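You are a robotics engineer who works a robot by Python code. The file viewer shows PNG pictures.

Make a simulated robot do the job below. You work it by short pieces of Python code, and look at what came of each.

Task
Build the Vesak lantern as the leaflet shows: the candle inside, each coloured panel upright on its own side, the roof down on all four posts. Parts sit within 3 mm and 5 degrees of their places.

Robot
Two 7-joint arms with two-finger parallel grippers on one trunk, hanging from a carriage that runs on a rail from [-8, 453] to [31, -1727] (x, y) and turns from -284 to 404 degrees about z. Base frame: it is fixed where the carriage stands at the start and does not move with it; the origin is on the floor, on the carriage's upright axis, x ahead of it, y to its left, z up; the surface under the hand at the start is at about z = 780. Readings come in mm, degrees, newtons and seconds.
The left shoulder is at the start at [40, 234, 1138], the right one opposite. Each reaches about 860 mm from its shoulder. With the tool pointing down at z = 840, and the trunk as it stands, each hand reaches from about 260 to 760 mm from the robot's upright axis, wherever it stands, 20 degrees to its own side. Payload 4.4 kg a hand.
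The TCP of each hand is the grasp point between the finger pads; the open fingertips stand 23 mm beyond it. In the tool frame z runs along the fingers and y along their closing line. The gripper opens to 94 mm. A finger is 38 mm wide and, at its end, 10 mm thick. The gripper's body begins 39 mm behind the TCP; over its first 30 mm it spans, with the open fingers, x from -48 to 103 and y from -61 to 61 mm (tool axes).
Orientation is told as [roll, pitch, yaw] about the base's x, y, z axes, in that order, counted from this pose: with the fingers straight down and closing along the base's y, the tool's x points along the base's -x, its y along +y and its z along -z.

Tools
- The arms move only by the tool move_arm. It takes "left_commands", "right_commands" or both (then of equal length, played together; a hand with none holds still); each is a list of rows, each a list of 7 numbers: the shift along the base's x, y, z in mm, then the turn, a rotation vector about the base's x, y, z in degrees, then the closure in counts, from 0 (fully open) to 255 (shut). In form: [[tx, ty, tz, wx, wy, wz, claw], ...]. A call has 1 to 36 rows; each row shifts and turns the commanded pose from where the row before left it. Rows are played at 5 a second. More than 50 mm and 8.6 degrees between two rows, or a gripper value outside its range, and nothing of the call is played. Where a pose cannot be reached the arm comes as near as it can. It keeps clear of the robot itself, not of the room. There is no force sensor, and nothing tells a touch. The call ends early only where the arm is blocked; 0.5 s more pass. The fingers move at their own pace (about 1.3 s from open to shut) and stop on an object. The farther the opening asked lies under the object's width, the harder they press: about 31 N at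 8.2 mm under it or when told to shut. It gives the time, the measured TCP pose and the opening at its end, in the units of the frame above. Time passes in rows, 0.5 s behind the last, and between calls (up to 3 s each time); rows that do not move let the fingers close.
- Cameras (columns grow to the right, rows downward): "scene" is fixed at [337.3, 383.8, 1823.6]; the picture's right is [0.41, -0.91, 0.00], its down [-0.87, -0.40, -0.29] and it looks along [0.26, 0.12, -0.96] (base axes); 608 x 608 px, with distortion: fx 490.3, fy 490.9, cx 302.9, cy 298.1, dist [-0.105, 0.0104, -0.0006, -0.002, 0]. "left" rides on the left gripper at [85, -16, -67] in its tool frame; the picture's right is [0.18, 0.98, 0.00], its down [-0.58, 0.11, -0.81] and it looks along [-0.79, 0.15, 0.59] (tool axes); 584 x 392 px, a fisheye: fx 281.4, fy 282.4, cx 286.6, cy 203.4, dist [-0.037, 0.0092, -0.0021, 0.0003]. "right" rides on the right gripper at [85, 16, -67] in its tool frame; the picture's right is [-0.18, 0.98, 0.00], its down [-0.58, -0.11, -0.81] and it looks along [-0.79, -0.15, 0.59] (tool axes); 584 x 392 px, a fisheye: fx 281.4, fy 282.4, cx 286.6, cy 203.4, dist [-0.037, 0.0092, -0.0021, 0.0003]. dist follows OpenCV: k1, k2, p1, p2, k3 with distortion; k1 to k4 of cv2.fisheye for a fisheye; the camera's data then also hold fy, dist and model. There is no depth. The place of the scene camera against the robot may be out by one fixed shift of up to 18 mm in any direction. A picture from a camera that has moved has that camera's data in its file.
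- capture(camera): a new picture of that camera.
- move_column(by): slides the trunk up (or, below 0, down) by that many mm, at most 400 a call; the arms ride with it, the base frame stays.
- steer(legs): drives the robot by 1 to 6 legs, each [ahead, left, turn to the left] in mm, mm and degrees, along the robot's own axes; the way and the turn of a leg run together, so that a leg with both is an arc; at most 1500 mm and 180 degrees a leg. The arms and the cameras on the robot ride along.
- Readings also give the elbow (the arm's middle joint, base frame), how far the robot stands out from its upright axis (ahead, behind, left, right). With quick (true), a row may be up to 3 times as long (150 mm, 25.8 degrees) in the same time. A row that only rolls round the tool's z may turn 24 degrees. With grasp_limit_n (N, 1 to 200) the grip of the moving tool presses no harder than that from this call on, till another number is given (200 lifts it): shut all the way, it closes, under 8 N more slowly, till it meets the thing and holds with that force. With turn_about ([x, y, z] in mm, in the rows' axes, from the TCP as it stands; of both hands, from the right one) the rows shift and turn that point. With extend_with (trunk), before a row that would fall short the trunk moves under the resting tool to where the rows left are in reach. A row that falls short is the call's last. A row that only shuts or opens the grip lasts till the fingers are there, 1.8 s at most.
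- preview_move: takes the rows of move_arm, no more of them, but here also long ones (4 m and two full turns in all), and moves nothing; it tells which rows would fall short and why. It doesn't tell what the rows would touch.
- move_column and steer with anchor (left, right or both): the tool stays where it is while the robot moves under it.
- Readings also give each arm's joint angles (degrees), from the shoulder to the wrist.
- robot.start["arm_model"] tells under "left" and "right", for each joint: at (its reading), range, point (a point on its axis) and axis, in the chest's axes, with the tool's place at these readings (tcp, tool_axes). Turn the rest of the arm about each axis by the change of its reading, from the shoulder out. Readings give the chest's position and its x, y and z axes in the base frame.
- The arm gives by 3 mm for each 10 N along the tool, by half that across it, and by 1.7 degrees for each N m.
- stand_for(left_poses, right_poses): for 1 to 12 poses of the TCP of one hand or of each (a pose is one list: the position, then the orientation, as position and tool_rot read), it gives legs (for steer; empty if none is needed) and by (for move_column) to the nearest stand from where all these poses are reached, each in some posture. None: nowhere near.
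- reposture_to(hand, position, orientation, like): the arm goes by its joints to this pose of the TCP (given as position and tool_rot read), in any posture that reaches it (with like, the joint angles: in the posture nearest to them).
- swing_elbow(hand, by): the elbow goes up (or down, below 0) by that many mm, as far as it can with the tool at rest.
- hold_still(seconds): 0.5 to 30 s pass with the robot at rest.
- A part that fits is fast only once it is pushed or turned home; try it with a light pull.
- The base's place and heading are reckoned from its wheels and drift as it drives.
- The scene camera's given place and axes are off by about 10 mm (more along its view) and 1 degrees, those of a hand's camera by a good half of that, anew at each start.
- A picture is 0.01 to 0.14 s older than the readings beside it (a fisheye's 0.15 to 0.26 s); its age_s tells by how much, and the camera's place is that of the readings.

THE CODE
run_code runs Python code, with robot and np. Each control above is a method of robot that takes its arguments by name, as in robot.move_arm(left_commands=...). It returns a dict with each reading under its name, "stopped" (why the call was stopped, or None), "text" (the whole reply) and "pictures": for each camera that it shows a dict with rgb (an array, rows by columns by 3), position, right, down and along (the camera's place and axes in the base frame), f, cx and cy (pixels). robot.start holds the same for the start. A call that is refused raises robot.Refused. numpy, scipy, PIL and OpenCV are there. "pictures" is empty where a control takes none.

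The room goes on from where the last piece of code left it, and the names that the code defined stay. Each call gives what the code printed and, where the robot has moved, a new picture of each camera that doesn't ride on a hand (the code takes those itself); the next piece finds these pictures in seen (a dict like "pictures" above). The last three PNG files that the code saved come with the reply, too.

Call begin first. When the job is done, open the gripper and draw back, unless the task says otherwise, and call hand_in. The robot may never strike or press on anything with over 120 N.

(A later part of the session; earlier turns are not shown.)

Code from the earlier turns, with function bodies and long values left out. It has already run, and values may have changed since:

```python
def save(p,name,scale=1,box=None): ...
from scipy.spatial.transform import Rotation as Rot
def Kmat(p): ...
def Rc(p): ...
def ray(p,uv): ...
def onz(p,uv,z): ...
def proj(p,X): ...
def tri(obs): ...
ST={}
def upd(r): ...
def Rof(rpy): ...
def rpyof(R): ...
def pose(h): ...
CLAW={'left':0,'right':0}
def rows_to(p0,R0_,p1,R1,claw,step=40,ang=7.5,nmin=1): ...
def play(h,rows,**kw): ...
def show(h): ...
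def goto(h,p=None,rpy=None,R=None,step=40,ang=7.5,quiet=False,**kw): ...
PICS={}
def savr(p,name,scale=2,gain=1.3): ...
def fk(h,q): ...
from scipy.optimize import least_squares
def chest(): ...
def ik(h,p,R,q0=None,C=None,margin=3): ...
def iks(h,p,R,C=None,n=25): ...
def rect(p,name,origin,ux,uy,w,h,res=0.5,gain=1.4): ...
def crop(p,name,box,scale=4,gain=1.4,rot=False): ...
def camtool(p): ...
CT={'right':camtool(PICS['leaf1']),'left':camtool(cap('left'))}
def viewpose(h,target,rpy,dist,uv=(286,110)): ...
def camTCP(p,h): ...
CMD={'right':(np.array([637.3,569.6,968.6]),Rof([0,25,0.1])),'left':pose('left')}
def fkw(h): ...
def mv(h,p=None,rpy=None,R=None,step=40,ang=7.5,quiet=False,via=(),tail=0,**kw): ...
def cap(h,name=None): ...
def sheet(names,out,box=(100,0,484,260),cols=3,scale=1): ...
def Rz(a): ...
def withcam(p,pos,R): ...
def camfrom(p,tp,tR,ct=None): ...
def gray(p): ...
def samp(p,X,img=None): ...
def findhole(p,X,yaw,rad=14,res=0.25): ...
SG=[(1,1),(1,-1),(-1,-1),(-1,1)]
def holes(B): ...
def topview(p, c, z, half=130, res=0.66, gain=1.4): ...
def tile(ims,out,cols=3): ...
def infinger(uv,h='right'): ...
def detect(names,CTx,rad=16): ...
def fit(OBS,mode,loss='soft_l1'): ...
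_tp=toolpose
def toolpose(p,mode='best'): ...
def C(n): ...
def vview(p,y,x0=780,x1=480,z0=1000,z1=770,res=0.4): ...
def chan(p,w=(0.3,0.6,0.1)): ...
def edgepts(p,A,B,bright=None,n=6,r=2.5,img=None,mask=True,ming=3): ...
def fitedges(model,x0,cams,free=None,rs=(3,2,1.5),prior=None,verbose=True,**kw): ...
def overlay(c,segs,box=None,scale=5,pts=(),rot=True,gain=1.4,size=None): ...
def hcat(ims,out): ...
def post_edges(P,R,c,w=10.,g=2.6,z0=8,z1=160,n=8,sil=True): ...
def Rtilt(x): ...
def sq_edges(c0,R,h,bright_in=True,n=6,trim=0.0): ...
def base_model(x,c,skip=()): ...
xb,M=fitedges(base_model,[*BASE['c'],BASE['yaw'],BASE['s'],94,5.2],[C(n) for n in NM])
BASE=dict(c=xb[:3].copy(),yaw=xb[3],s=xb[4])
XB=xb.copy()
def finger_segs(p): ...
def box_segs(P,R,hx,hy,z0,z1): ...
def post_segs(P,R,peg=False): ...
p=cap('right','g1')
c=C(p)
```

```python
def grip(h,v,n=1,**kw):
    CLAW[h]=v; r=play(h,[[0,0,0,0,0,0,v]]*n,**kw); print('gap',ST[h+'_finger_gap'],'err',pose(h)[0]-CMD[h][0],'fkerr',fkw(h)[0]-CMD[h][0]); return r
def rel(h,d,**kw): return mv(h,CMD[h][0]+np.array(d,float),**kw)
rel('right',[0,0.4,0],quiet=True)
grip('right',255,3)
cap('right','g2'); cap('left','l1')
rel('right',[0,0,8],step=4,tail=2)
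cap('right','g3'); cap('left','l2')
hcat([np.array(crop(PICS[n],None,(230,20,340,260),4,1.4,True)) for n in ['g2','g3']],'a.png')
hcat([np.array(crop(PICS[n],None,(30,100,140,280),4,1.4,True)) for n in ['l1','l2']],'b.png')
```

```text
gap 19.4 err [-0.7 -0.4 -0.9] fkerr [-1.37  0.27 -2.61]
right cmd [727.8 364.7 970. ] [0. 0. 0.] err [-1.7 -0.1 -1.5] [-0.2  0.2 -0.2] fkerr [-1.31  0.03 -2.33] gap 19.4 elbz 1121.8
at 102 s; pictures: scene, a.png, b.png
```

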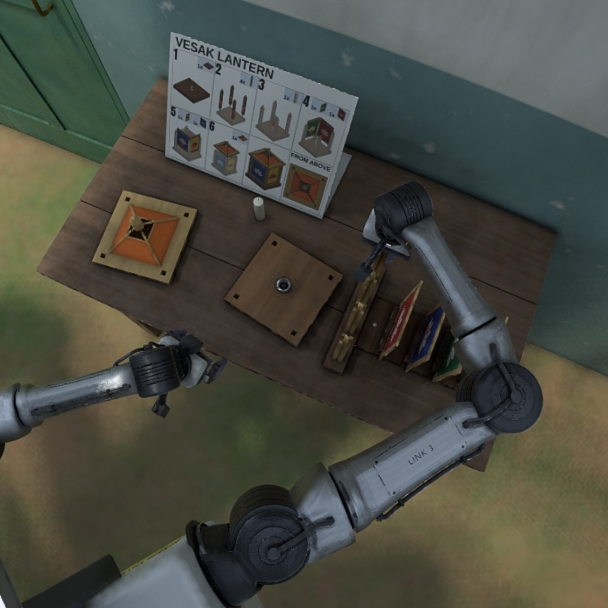

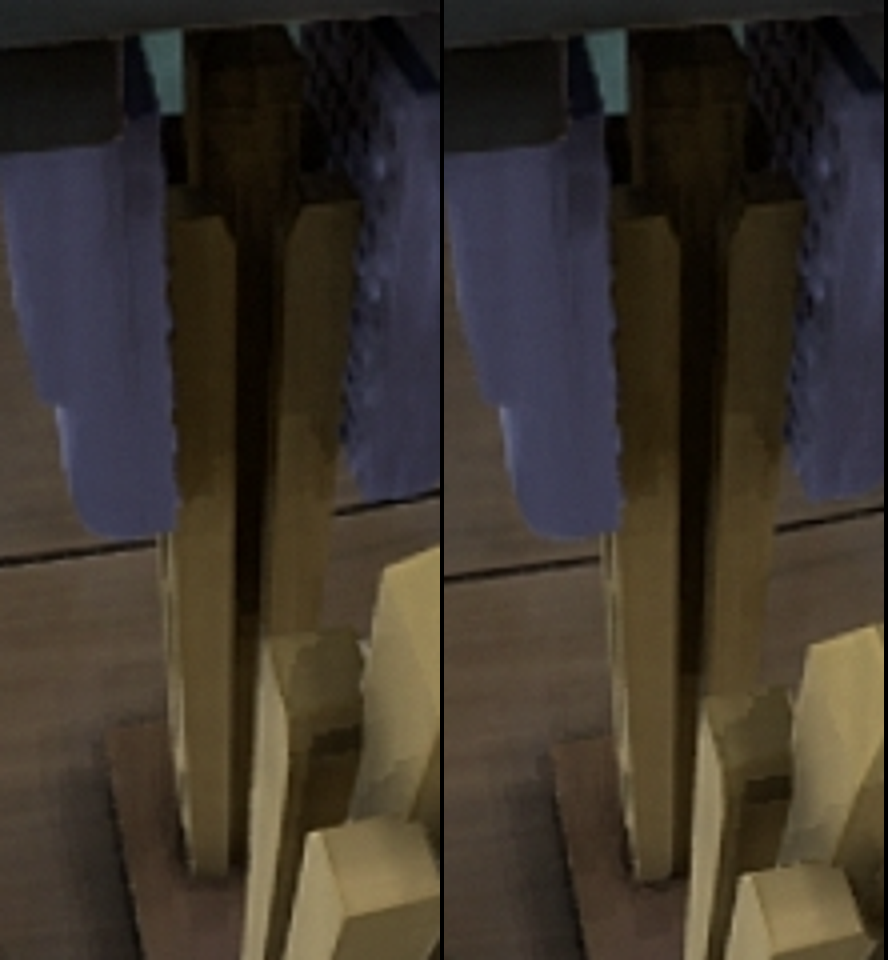

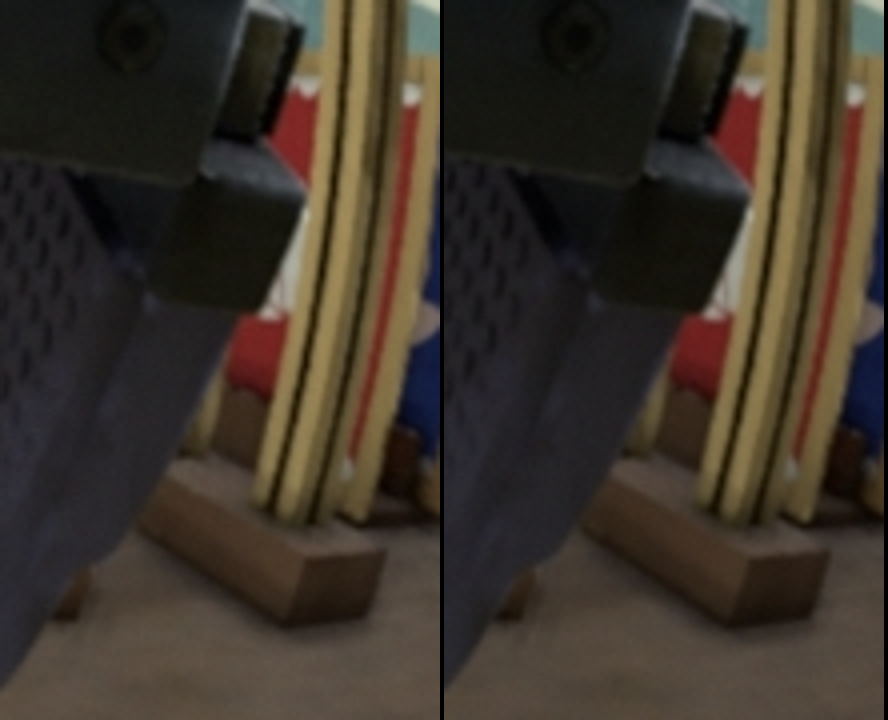

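```python
H=holes(BASE); print(H)
rel('right',[0,0,42],step=15,quiet=True)
mv('right',[715,520,1012],[0,0,-8.1],quiet=True)
mv('right',[H[0][0],H[0][1],1012],[0,0,-98.1],quiet=True)
mv('right',[H[0][0],H[0][1],992],[0,0,-98.1],step=10,tail=2)
mv('left',[470,620,850],[0,-25,-15],tail=2)
p=cap('right','h0'); crop(p,'a.png',(200,0,400,260),4,1.4,True)
p=cap('left','l3'); crop(p,'b.png',(150,80,400,260),4,1.4,True)
```

```text
[[705.1  597.43 801.38]
 [684.12 449.74 801.38]
 [536.44 470.72 801.38]
 [557.41 618.4  801.38]]
right cmd [705.1  597.43 992.  ] [  0.    0.  -98.1] err [-0.7  -0.13  1.  ] [-0.09  0.11  0.1 ] fkerr [-1.12  0.15 -0.34] gap 19.4 elbz 1162.1
left cmd [470. 620. 850.] [  0. -25. -15.] err [ 2.2 -0.4  0.1] [-0.03 -0.1   0.2 ] fkerr [ 1.31 -0.93  0.7 ] gap 94.1 elbz 1039.6
at 109 s; pictures: scene, a.png, b.png
```

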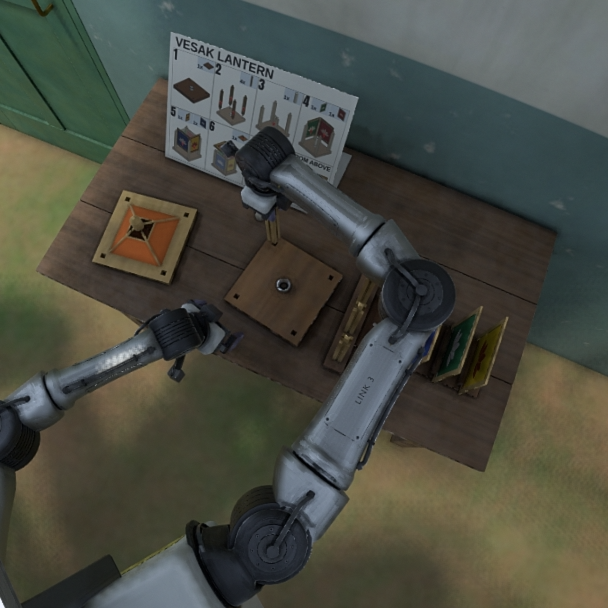

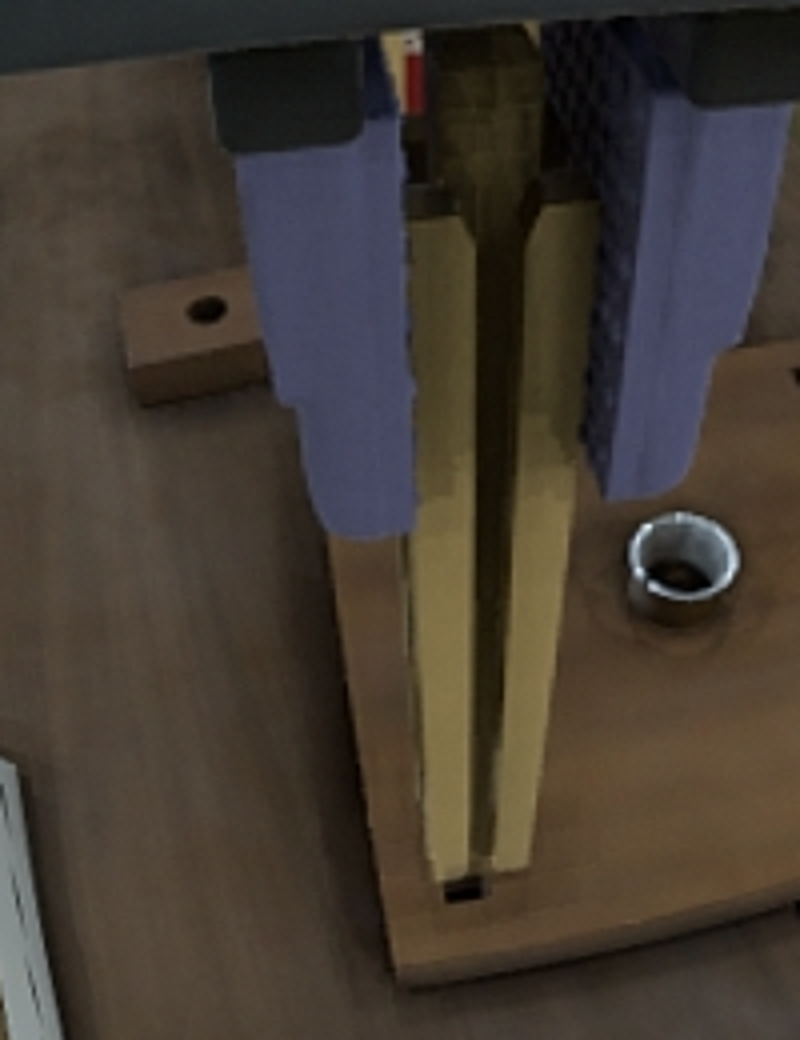

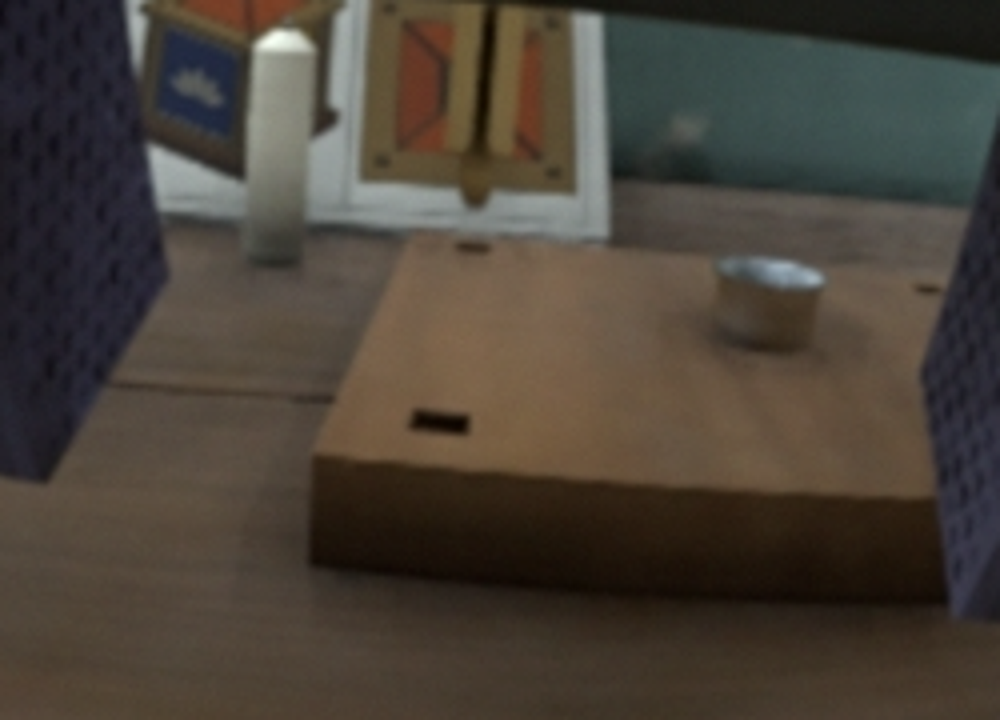

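```python
def adjcam(c,x,pivot):
    dR=Rot.from_rotvec(x[3:6],degrees=True).as_matrix()
    return withcam(c,pivot+dR@(np.array(c['position'])-pivot)+x[:3],dR@Rc(c))
def regcam(c,edges,prior=(1,1,1,.2,.2,.2),rs=(3,2,1.5),pivot=None,mask=True,verbose=True):
    """move camera so that fixed world edges fit"""
    x=np.zeros(6); img=chan(c); pivot=np.array(c['position']) if pivot is None else pivot
    for r in rs:
        cc=adjcam(c,x,pivot); X=[];UV=[];NN=[]
        for e in edges:
            if e is None: continue
            for t,uv,nn,g in edgepts(cc,e[0],e[1],e[2],e[3],r,img,mask=mask):
                X.append(e[0]*(1-t)+e[1]*t);UV.append(uv);NN.append(nn)
        X,UV,NN=map(np.array,(X,UV,NN))
        f=lambda z:np.r_[((proj(adjcam(c,z,pivot),X)-UV)*NN).sum(1),z/np.array(prior)*0.3]
        o=least_squares(f,x,loss='soft_l1',f_scale=0.3); x=o.x
    if verbose: print('reg',x,'n',len(X),'mad',np.median(abs(o.fun[:-6])).round(2))
    return adjcam(c,x,pivot)
def lmask(uv):
    u,v=uv
    return v>245 or v<5 or (60<u<190 and v>100) or (355<u<460 and v>135)
def rmask_closed(uv):
    u,v=uv
    return v>245 or v<5 or (200<u<345 and v>120)
pl=PICS['l3']; cl=withcam(pl,pl['position'],Rc(pl))
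# coarse: hand-picked hole centres
uvl=[(400-473/4,260-247/4),(400-929/4,260-289/4),(400-440/4,260-422/4),(400-315/4,260-455/4),(400-412/4,260-237/4)]
Rb=Rz(BASE['yaw']); Xl=[H[0],H[1],H[3],BASE['c']+Rb@[-94.44,94.44,0],BASE['c']+Rb@[94.44,94.44,0]]
pv=np.array(cl['position'])
o=least_squares(lambda z:np.r_[(proj(adjcam(cl,z,pv),Xl)-(np.array(uvl)-0.5)).ravel(),z/np.array([6,6,6,.6,.6,.6])*.5],np.zeros(6)); print(o.x,o.fun)
cl=adjcam(cl,o.x,pv)
cl=regcam(cl,base_model(XB,cl),prior=(3,3,3,.4,.4,.4),rs=(2,1.5),mask=lmask)
p=PICS['h0']; cr=regcam(C(p),base_model(XB,None,skip=(0,)),mask=rmask_closed)
tp,tR=toolpose(p); print(tp,rpyof(tR))
P=np.array([H[0][0],H[0][1],tp[2]-159.3])
segs=post_segs(P,Rb,True)+[e[:2] for e in base_model(XB,None)]
hcat([overlay(cl,segs,box=(255,185,310,250),scale=10),overlay(cr,segs,box=(255,10,310,75),scale=10)],'a.png')
```

```text
[ 1.98  6.95 -1.99  0.02 -0.71  0.3 ] [ 0.23 -0.96  0.24  0.22 -0.32 -0.37  0.31  0.22 -0.42  1.01  0.17  0.58 -0.17  0.02 -0.59  0.25]
reg [ 2.34 -0.66 -0.3  -0.2   0.2   0.12] n 23 mad 0.08
reg [-0.38  1.52 -0.77  0.09  0.02 -0.04] n 27 mad 0.04
[704.59 597.59 991.76] [ -0.09  -0.1  -98.1 ]
at 109 s; pictures: a.png
```

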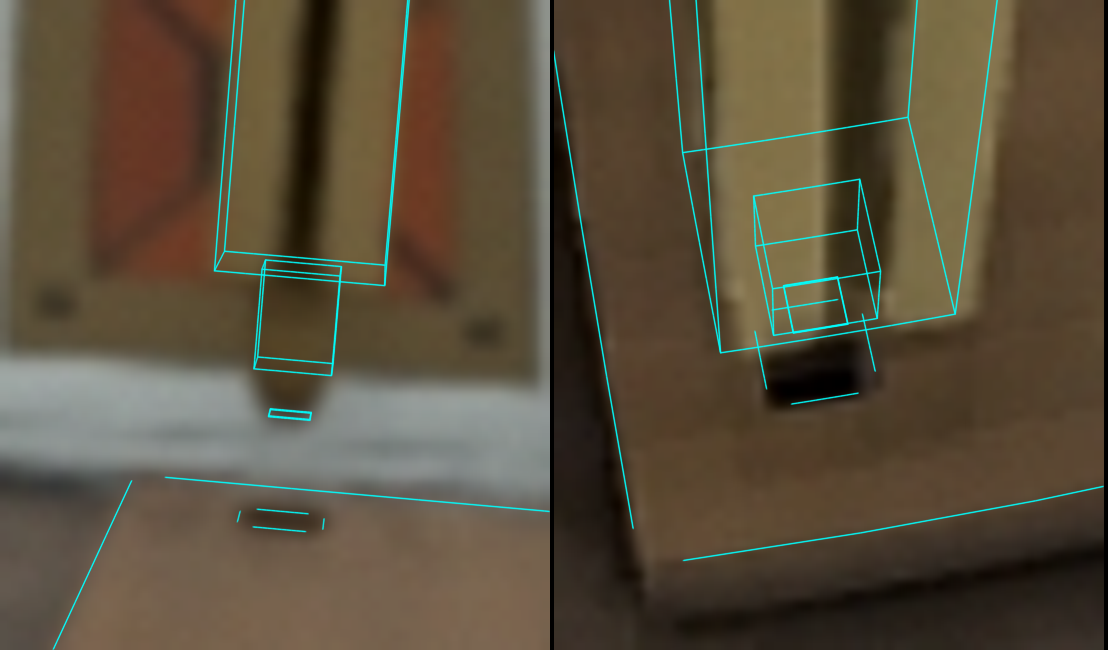

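```python
def post_model(x,c,yaw=None,zr=(4,120),bottom=True,top=False):
    yaw=BASE['yaw'] if yaw is None else yaw
    P=np.array(x[:3]); R=Rtilt([x[3],x[4],0])@Rz(yaw); E_=[]
    v=Rz(yaw).T@(np.array(c['position'])-c['_P'])
    for k in range(4):
        nrm=Rz(90*k)[:,0]; t=Rz(90*k)[:,1]
        if (v@nrm-10)/np.hypot(v[0],v[1])<0.6: continue
        for sg in(1,-1):
            a=nrm*10+t*2.45*sg; E_.append((P+R@(a+[0,0,zr[0]]),P+R@(a+[0,0,zr[1]]),R@t*sg,10))
            if bottom and c['cam']=='right': E_.append((P+R@(nrm*10+t*4*sg),P+R@(nrm*10+t*8.5*sg),R[:,2],1))
            if top and c['cam']=='right': E_.append((P+R@(nrm*10+t*6*sg+[0,0,171.5]),P+R@(nrm*10+t*9*sg+[0,0,171.5]),-R[:,2],1))
    return E_
def fitpost(cams,P,prior=(3,3,.5,1,1),**kw):
    for c in cams: c['_P']=np.array(P)
    x,M=fitedges(lambda x,c:post_model(x,c,**kw),[*P,0,0],cams,prior=prior,rs=(3,2,1.5),mask=lambda uv:uv[1]>245 or uv[1]<3)
    return x
x=fitpost([cl,cr],P); print('off',x[:2]-H[0][:2])
x1=fitpost([cr],P,prior=(3,3,.3,.3,.3)); print('off right only',x1[:2]-H[0][:2])
```

```text
fit [704.07 598.01 832.25   0.09  -0.05] n 26 mad 0.14
off [-1.03  0.59]
fit [704.13 598.19 832.47  -0.03  -0.  ] n 22 mad 0.07
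off right only [-0.97  0.76]
at 109 s; pictures: none, as the robot has not moved
```

```python
CL=cl
def leftcam(name=None,skip=(),reg=True):
    global CL
    p=cap('left',name); c=withcam(p,CL['position'],Rc(CL))
    if reg: c=regcam(c,base_model(XB,c,skip),prior=(1,1,1,.2,.2,.2),rs=(2,1.5),mask=lmask)
    return c
DZ=159.3
def measure_post(j,skip,useleft=True,img='a.png'):
    p=cap('right','last'); H=holes(BASE)
    cr=regcam(C(p),base_model(XB,None,skip=skip),mask=rmask_closed)
    tp,tR=toolpose(p); P=np.array([H[j][0],H[j][1],tp[2]-DZ]); cams=[cr]
    if useleft: cams.append(leftcam(skip=skip))
    x=fitpost(cams,P,prior=(3,3,.3,.5,.5)); R=Rtilt([x[3],x[4],0])@Rz(BASE['yaw'])
    tip=x[:3]+R@[0,0,-15]; off=tip[:2]-H[j][:2]; print('tip off',off,'shoulder gap',x[2]-H[j][2])
    segs=post_segs(x[:3],R,True)+[e[:2] for e in base_model(XB,None)]; ims=[]
    for c in cams:
        u=proj(c,H[j]+[0,0,12])[0].astype(int); ims.append(overlay(c,segs,box=(u[0]-28,u[1]-30,u[0]+28,u[1]+35),scale=10))
    hcat(ims,img); return off
rel('right',[1.0,-0.6,-9],step=5,tail=2)
off=measure_post(0,(0,))
```

```text
right cmd [706.1  596.83 983.  ] [  0.    0.  -98.1] err [-1.    0.67 -0.7 ] [-0.09  0.11  0.1 ] fkerr [-1.44  0.5  -0.93] gap 19.4 elbz 1157.4
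reg [-0.47  1.75 -0.73 -0.06  0.06 -0.05] n 29 mad 0.05
reg [-0.16 -0.58  0.16 -0.05 -0.   -0.03] n 18 mad 0.16
fit [704.83 597.53 822.88   0.06  -0.05] n 26 mad 0.13
tip off [-0.26  0.12] shoulder gap 21.506403089691048
at 110 s; pictures: scene, a.png
```

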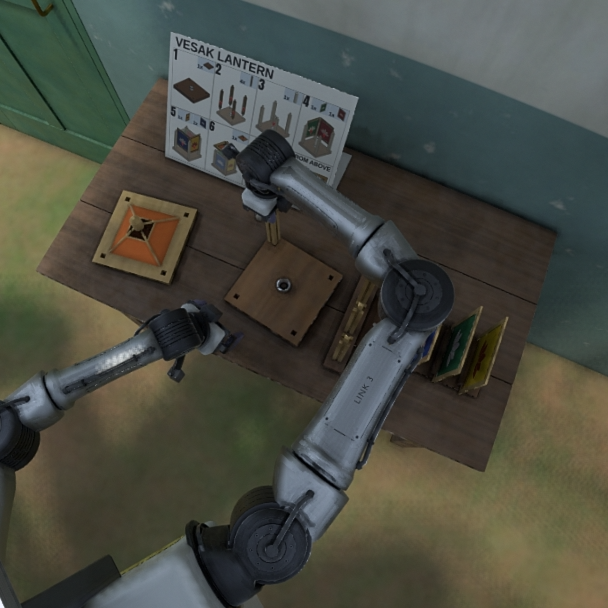

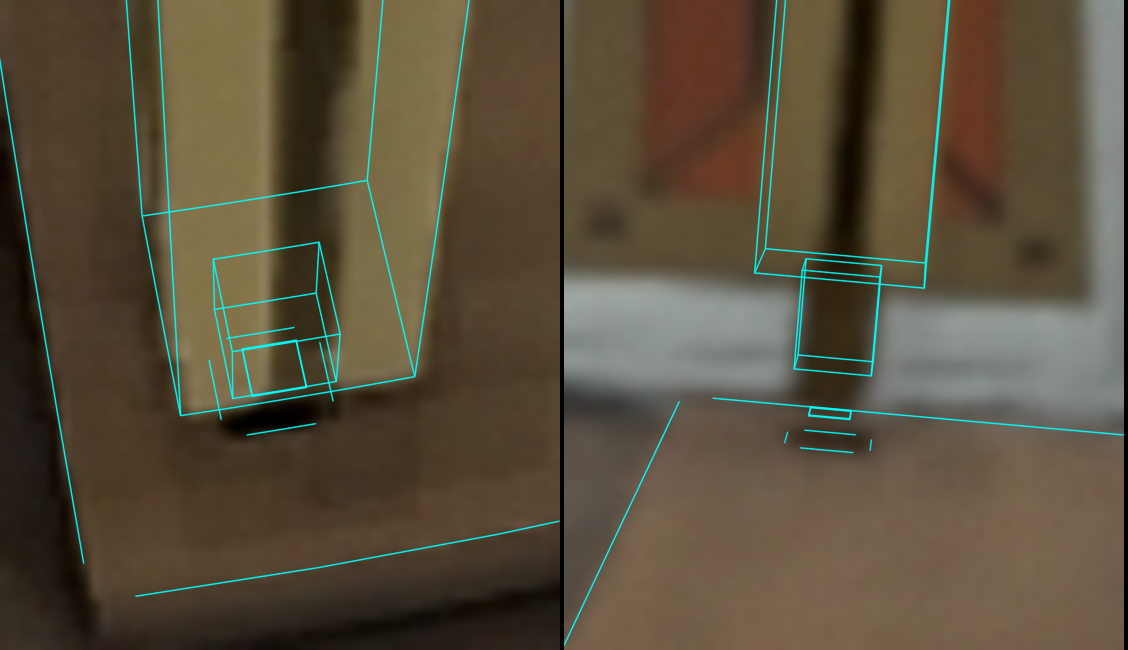

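```python
def zerr(h='right'):
    p=cap(h,'last'); a=[_tp(p,m)[0] for m in['read','cam','fk']]
    return np.mean(a,0)-CMD[h][0], a[2]-CMD[h][0]
def descend(steps,lim=2.0,h='right'):
    e0,f0=zerr(h); print('start',CMD[h][0],e0,f0)
    for d in steps:
        rel(h,[0,0,-d],step=3,tail=1,quiet=True); e,f=zerr(h)
        print('z %.1f'%CMD[h][0][2],'mean',e-e0,'fk',f-f0,'gap',ST[h+'_finger_gap'])
        if (e[2]-e0[2]+f[2]-f0[2])/2>lim: print('resistance'); break
rel('right',[0.2,-0.1,0],quiet=True)
descend([6,4,4,4,3])
off=measure_post(0,(0,))
```

```text
start [706.3  596.73 983.  ] [-0.84  0.87 -0.75] [-1.64  0.6  -0.93]
z 977.0 mean [-0.35 -0.23 -0.25] fk [ 0.38 -0.74 -0.75] gap 19.4
z 973.0 mean [ 0.05 -0.54 -1.68] fk [ 0.4  -0.52 -0.85] gap 19.4
z 969.0 mean [ 0.24 -0.98 -0.12] fk [-0.08 -0.39 -0.04] gap 19.4
z 965.0 mean [-0.19 -0.47 -0.83] fk [-0.07 -0.17 -0.68] gap 19.4
z 962.0 mean [0.07 0.05 0.3 ] fk [0.1  0.06 0.64] gap 19.4
reg [-0.07  1.02  0.27 -0.02  0.09 -0.08] n 27 mad 0.08
reg [ 0.08 -0.56  0.23 -0.05  0.01 -0.  ] n 18 mad 0.11
fit [705.16 596.83 802.33  -0.11   0.02] n 30 mad 0.2
tip off [ 0.06 -0.62] shoulder gap 0.9530914745198515
at 114 s; pictures: scene, a.png
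```

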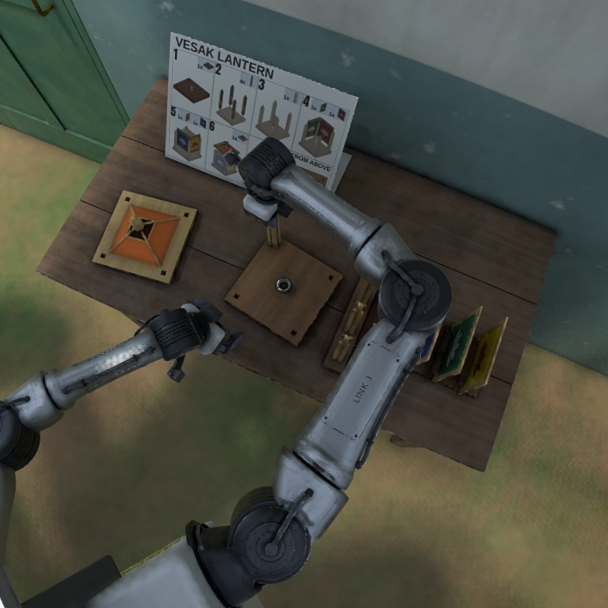

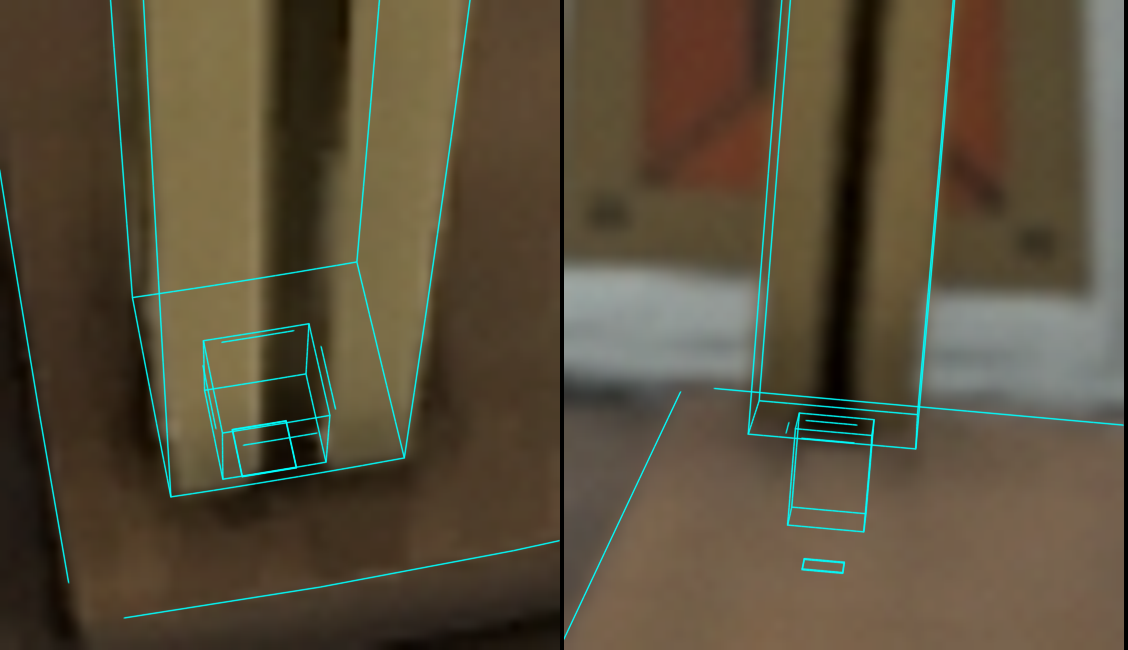

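```python
descend([2,2,2],lim=3.5)
hcat([np.array(crop(PICS[n],None,(230,20,340,260),4,1.4,True)) for n in ['h0','last']],'a.png')
```

```text
start [706.3  596.73 962.  ] [-0.77  0.92 -0.45] [-1.53  0.65 -0.29]
z 960.0 mean [-0.16 -0.31  0.82] fk [ 0.54 -0.44  0.46] gap 19.4
z 958.0 mean [ 0.1  -0.1   2.95] fk [ 0.65 -0.05  2.84] gap 19.4
z 956.0 mean [0.31 0.26 5.04] fk [1.12 0.59 5.16] gap 19.4
resistance
at 116 s; pictures: scene, a.png
```

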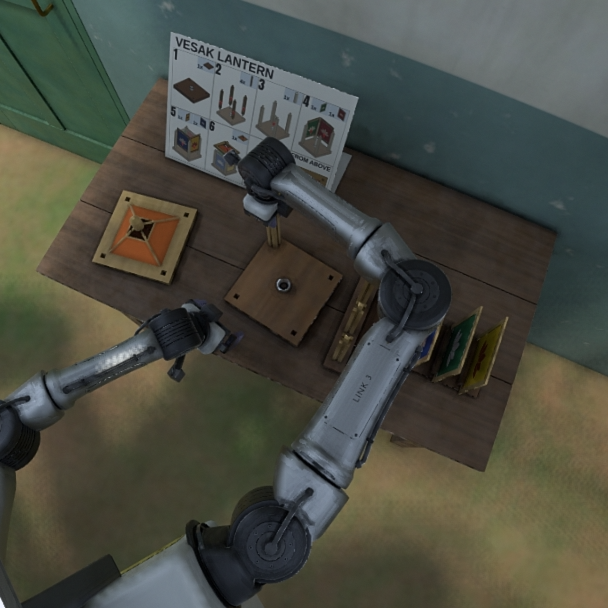

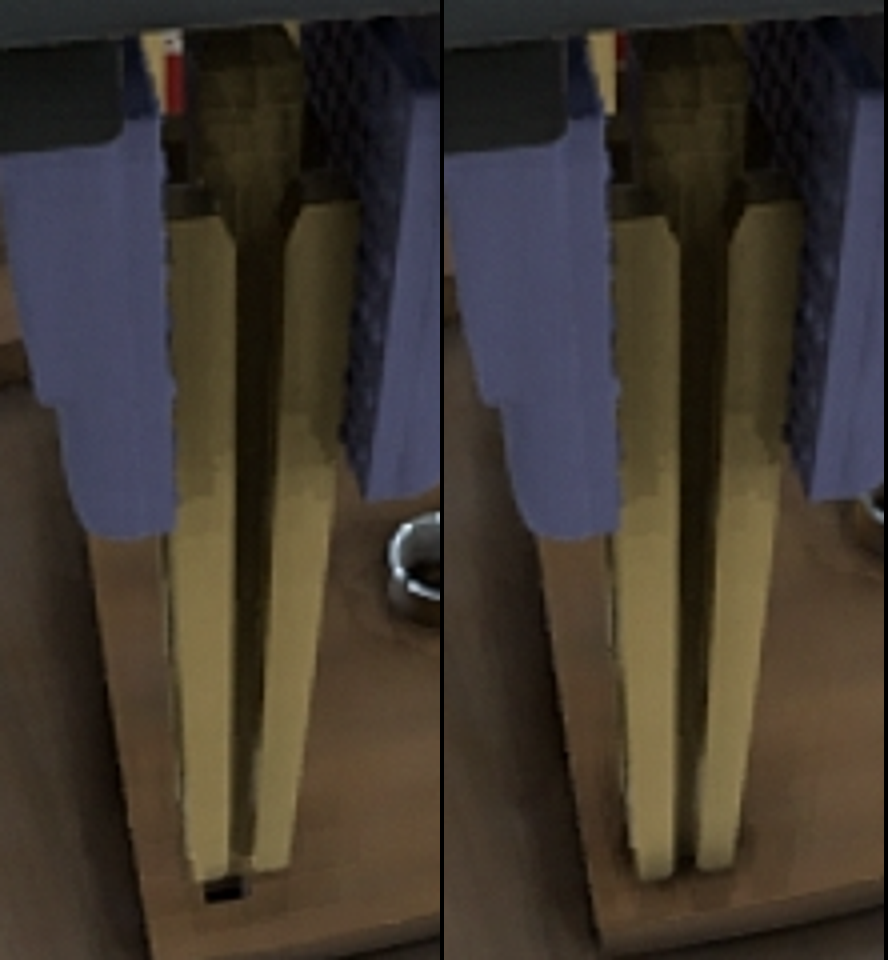

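```python
rel('right',[0,0,4.5],step=3,quiet=True)
grip('right',120,2)
rel('right',[0,0,75],step=25,quiet=True)
p=cap('right','done0'); crop(p,'b.png',(150,0,430,260),3,1.4,True)
mv('left',[425,630,850],[0,-25,-15],quiet=True)
mv('right',[620,480,1040],[0,0,-45],quiet=True)
mv('right',[530.5,364.5,1030],[0,0,0],tail=2)
def prepick(X,img='a.png'):
    p=cap('right','pre'); c=C(p); tp,tR=toolpose(p)
    c['_P']=np.array([X,364.,801])
    def model(x,c):
        P=np.array([x[0],x[1],801.]);R=Rtilt([x[2],0,0])@Rz(x[3]); E_=[]
        for sg in(1,-1):
            a=np.array([-10,2.45*sg,0]); E_.append((P+R@(a+[0,0,100]),P+R@(a+[0,0,163]),R[:,1]*sg,6))
            E_.append((P+R@np.array([-10,6*sg,171.5]),P+R@np.array([-10,9*sg,171.5]),-R[:,2],1))
        return E_
    x,M=fitedges(model,[X,364.5,0,0],[c],prior=(1,3,.5,1),rs=(6,3,2),mask=False)
    top=np.array([x[0],x[1],801.])+Rtilt([x[2],0,0])@[0,0,160]
    print('top',top,'tool',tp,'diff',top[:2]-tp[:2])
    hcat([overlay(c,finger_segs(p)+post_segs(np.array([x[0],x[1],801]),Rtilt([x[2],0,0])@Rz(x[3])),box=(190,20,400,260),scale=4)],img)
    return top[:2]-tp[:2]
d=prepick(530.3)
```

```text
gap 50.0 err [-0.2   2.17 -1.2 ] fkerr [ 0.23  0.29 -1.58]
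right cmd [ 530.5  364.5 1030. ] [0. 0. 0.] err [-0.4  2.5 -0.2] [-0.2  0.2  0.2] fkerr [-0.72  2.7  -0.34] gap 50.0 elbz 1095.7
fit [530.77 364.23   0.01   0.59] n 13 mad 0.99
top [530.77 364.2  961.  ] tool [ 530.07  366.56 1029.54] diff [ 0.69 -2.35]
at 124 s; pictures: scene, b.png, a.png
```

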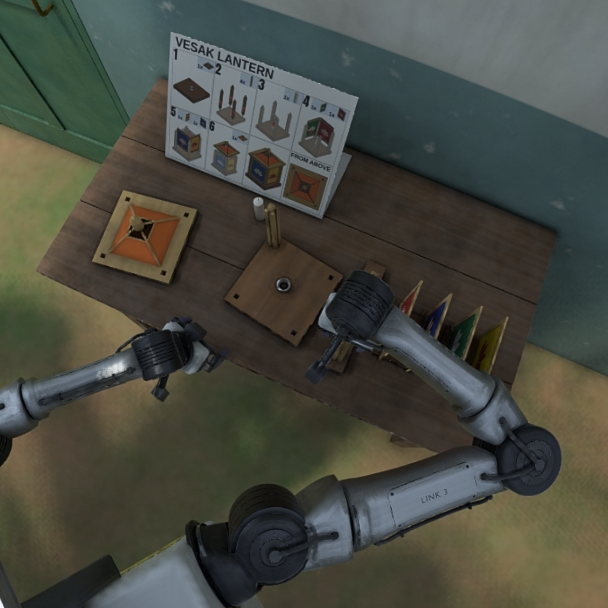

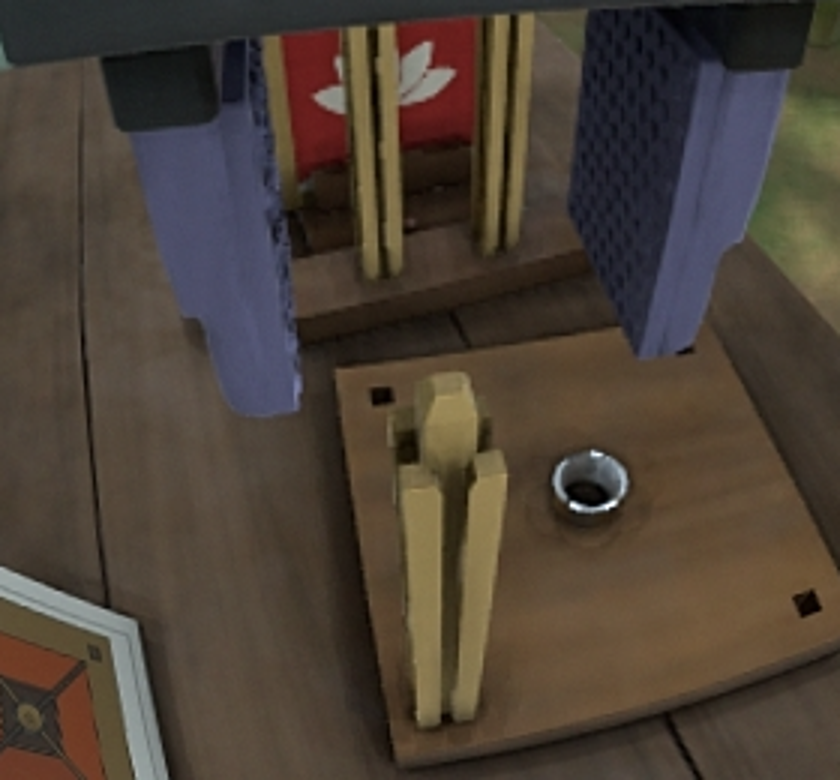

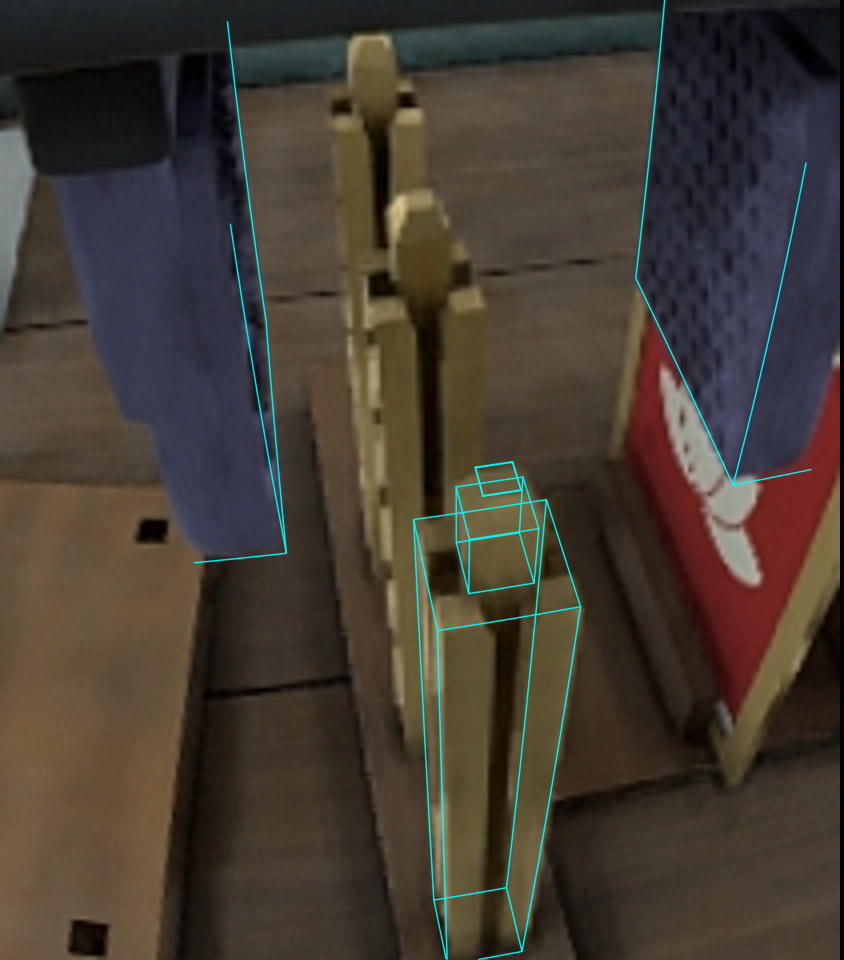

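```python
mv('right',[531,362.4,961],step=20,tail=2)
d=prepick(530.5)
```

```text
right cmd [531.  362.4 961. ] [0. 0. 0.] err [-0.3 -0.3  1.9] [-0.2  0.2  0.1] fkerr [-0.22  0.98  0.38] gap 50.0 elbz 1110.4
fit [529.15 363.92   0.13   1.55] n 12 mad 0.63
top [529.15 363.57 961.  ] tool [530.96 362.43 961.63] diff [-1.81  1.14]
at 125 s; pictures: scene, a.png
```

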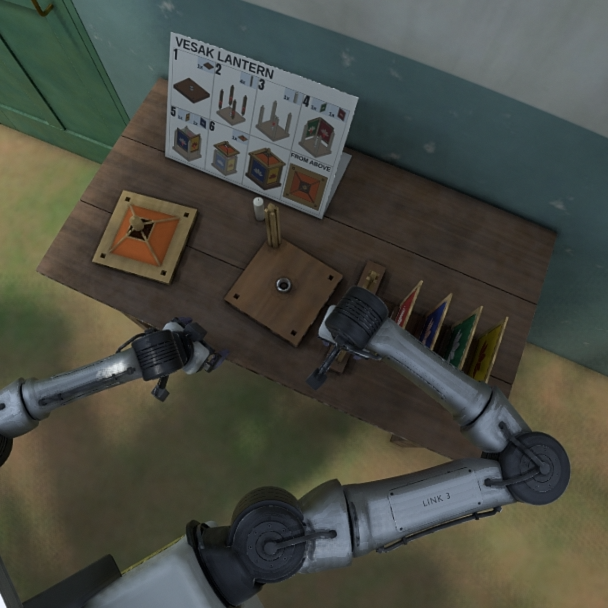

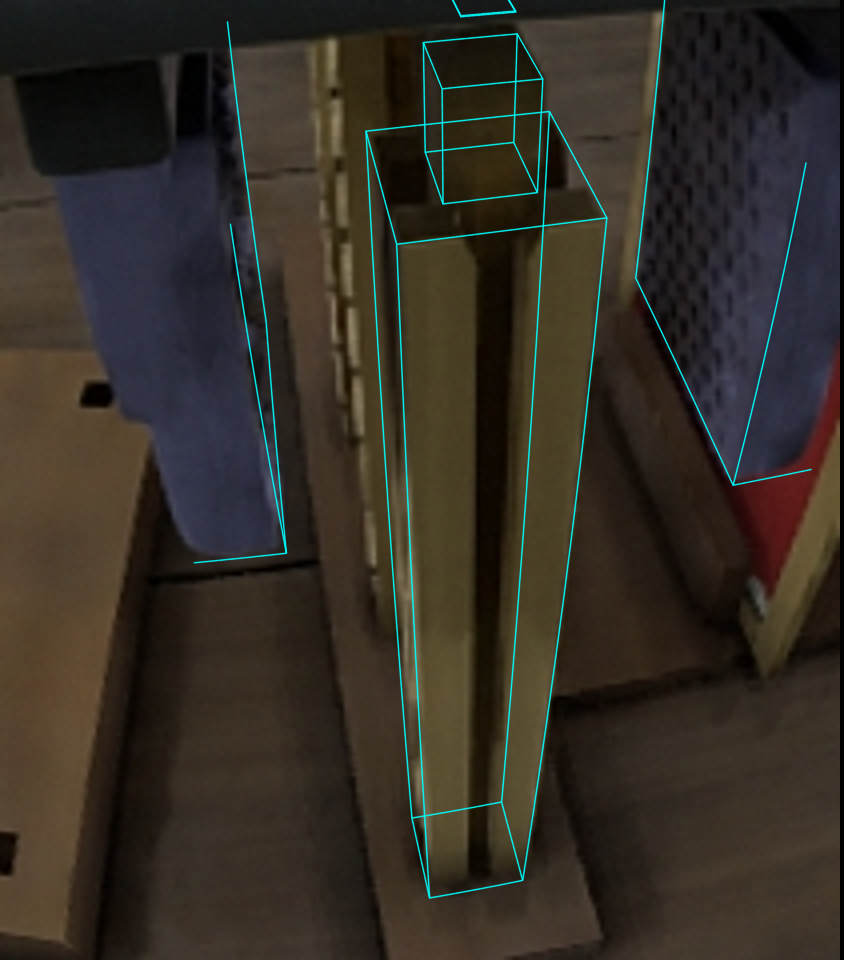

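```python
rel('right',[-0.4,0.7,0],quiet=True)
grip('right',255,3); p=cap('right','g4'); DZ=toolpose(p)[0][2]-801.2; print('DZ',DZ)
rel('right',[0,0,10],step=5,quiet=True); rel('right',[0,0,42],step=15,quiet=True)
mv('right',[545,520,1013],[0,0,-8.1],quiet=True)
mv('right',[H[3][0],H[3][1],1013],[0,0,-98.1],quiet=True)
mv('right',[H[3][0],H[3][1],990],[0,0,-98.1],step=10,tail=2)
# carry the left camera's registration along with its move
def leftmoved():
    global CL
    p=cap('left','ltmp'); tp,tR=toolpose(p); CL=withcam(p,tp+tR@LCT[0],tR@LCT[1]); return CL
tpl,tRl=toolpose(PICS['l3']); LCT=(tRl.T@(np.array(cl['position'])-tpl),tRl.T@Rc(cl)); print(LCT[0],CT['left'][0])
leftmoved(); CL=regcam(CL,base_model(XB,CL,(0,3)),prior=(2,2,2,.3,.3,.3),rs=(3,2,1.5),mask=lmask)
off=measure_post(3,(0,3))
```

```text
gap 19.8 err [-0.6 -0.3  0.7] fkerr [-0.71  1.52 -0.81]
DZ 160.0440420277904
right cmd [557.41 618.4  990.  ] [  0.    0.  -98.1] err [-1.31  1.   -0.3 ] [ 0.1  -0.01 -0.  ] fkerr [-0.89  1.86  0.85] gap 19.2 elbz 1152.5
[ 82.6   -7.75 -64.69] [ 84.55 -13.95 -67.88]
reg [ 1.47 -1.46  1.02  0.05  0.4   0.11] n 10 mad 0.21
reg [ 0.37  1.16 -0.79 -0.12  0.04 -0.  ] n 25 mad 0.1
reg [ 0.22 -0.25  0.23  0.    0.07 -0.02] n 9 mad 0.13
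fit [557.   618.75 829.79  -0.34  -0.03] n 24 mad 0.24
tip off [-0.4   0.26] shoulder gap 28.412392788720467
at 134 s; pictures: scene, a.png
```

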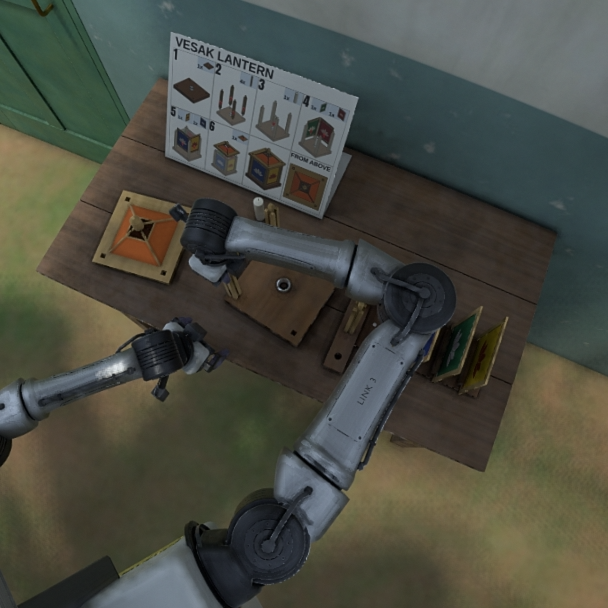

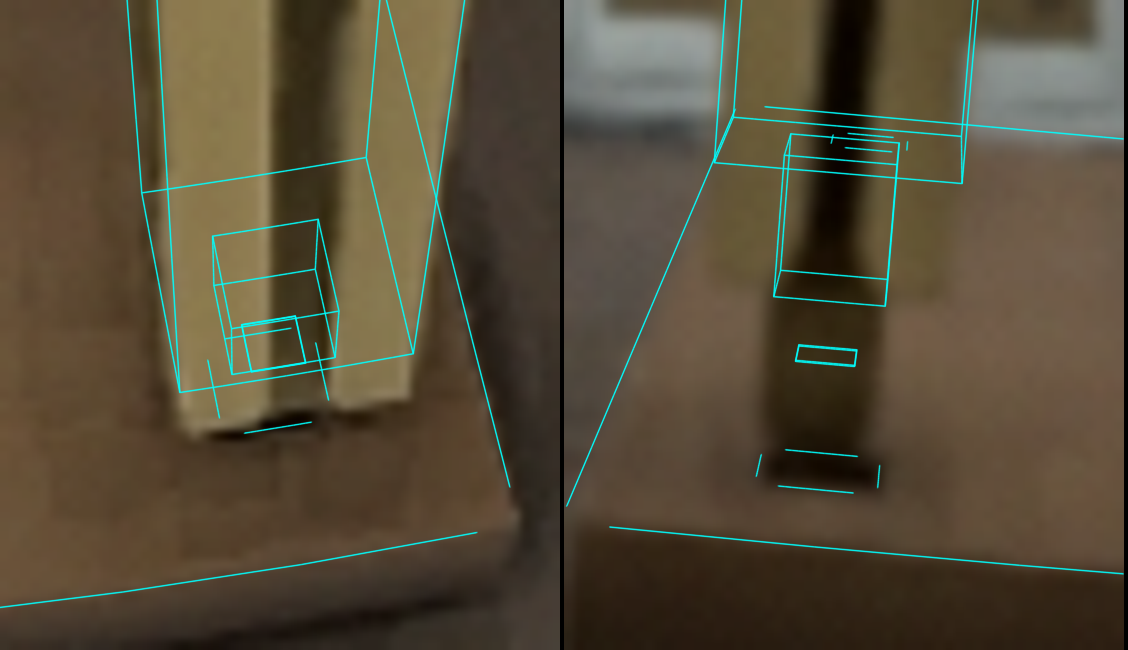

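```python
hcat([np.array(crop(PICS[n],None,(230,10,340,260),4,1.4,True)) for n in ['g4','last']],'a.png')
p=cap('right','tmp'); crop(p,'b.png',(100,0,484,280),3,1.3,True)
```

```text
at 134 s; pictures: a.png, b.png
```

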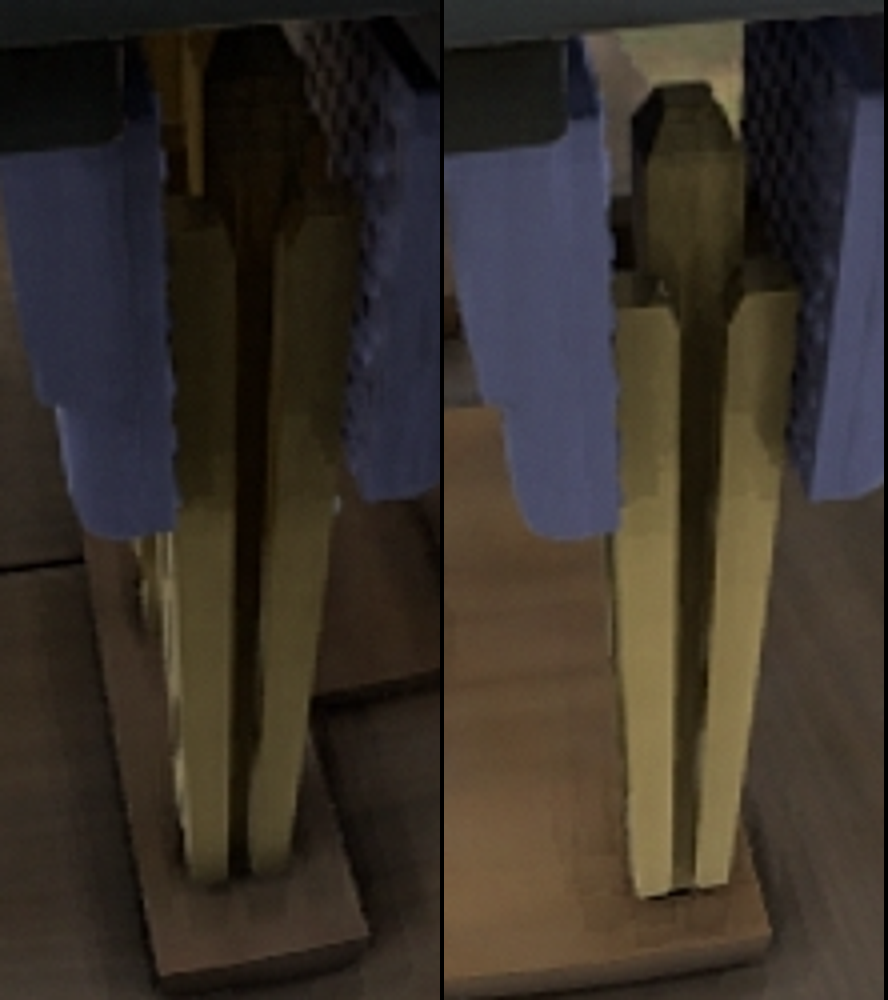

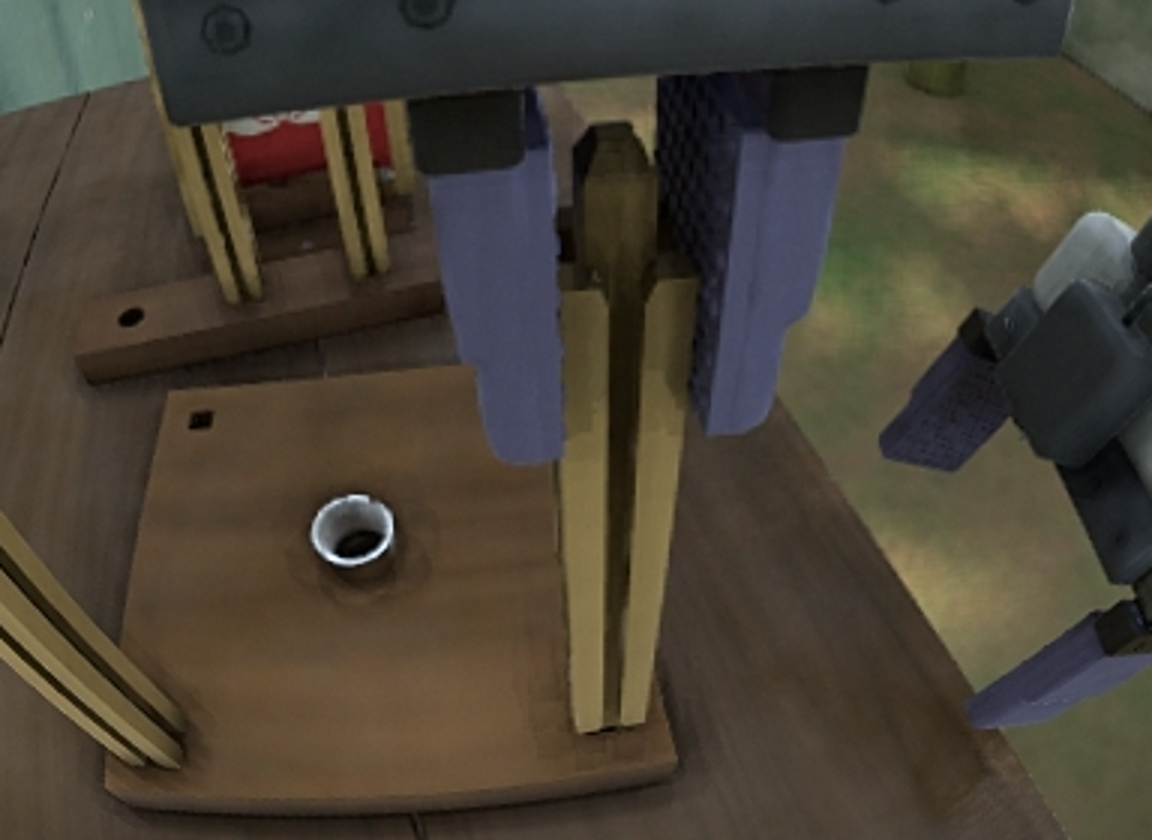

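```python
DZ=170.3
off=measure_post(3,(0,3),img='b.png')
rel('right',[-off[0],-off[1],0],quiet=True)
descend([5,4,4,4,2,2,2],lim=3)
off=measure_post(3,(0,3))
```

```text
reg [ 0.39  1.09 -0.8  -0.11  0.04 -0.  ] n 25 mad 0.1
reg [ 0.16 -0.32  0.15 -0.    0.04  0.03] n 10 mad 0.12
fit [557.07 619.05 819.41   0.04  -0.08] n 28 mad 0.21
tip off [-0.32  0.65] shoulder gap 18.033721811785426
start [557.73 617.75 990.  ] [-1.08  1.   -0.69] [-1.17  0.42  0.03]
z 985.0 mean [-0.55 -0.38  0.88] fk [-0.49  0.41  0.92] gap 19.2
z 981.0 mean [ 0.01 -0.17  0.89] fk [0.14 0.62 0.71] gap 19.2
z 977.0 mean [-0.25  0.89  1.16] fk [-0.13  1.1   0.58] gap 19.2
z 973.0 mean [-0.46  0.59  0.88] fk [-0.23  1.29  1.11] gap 19.2
z 971.0 mean [-0.46  0.15  0.94] fk [-0.11  0.88  1.06] gap 19.2
z 969.0 mean [-0.19  0.2   2.77] fk [0.09 1.21 3.15] gap 19.2
z 967.0 mean [0.2  0.7  3.74] fk [1.43 0.97 3.1 ] gap 19.2
resistance
reg [ 0.65  1.5   0.33 -0.15 -0.04 -0.05] n 23 mad 0.12
reg [ 0.16 -0.02  0.29 -0.    0.    0.01] n 7 mad 0.09
fit [557.26 618.18 799.49  -0.43   0.11] n 32 mad 0.25
tip off [-0.18 -0.34] shoulder gap -1.8856681388525658
at 139 s; pictures: scene, b.png, a.png
```

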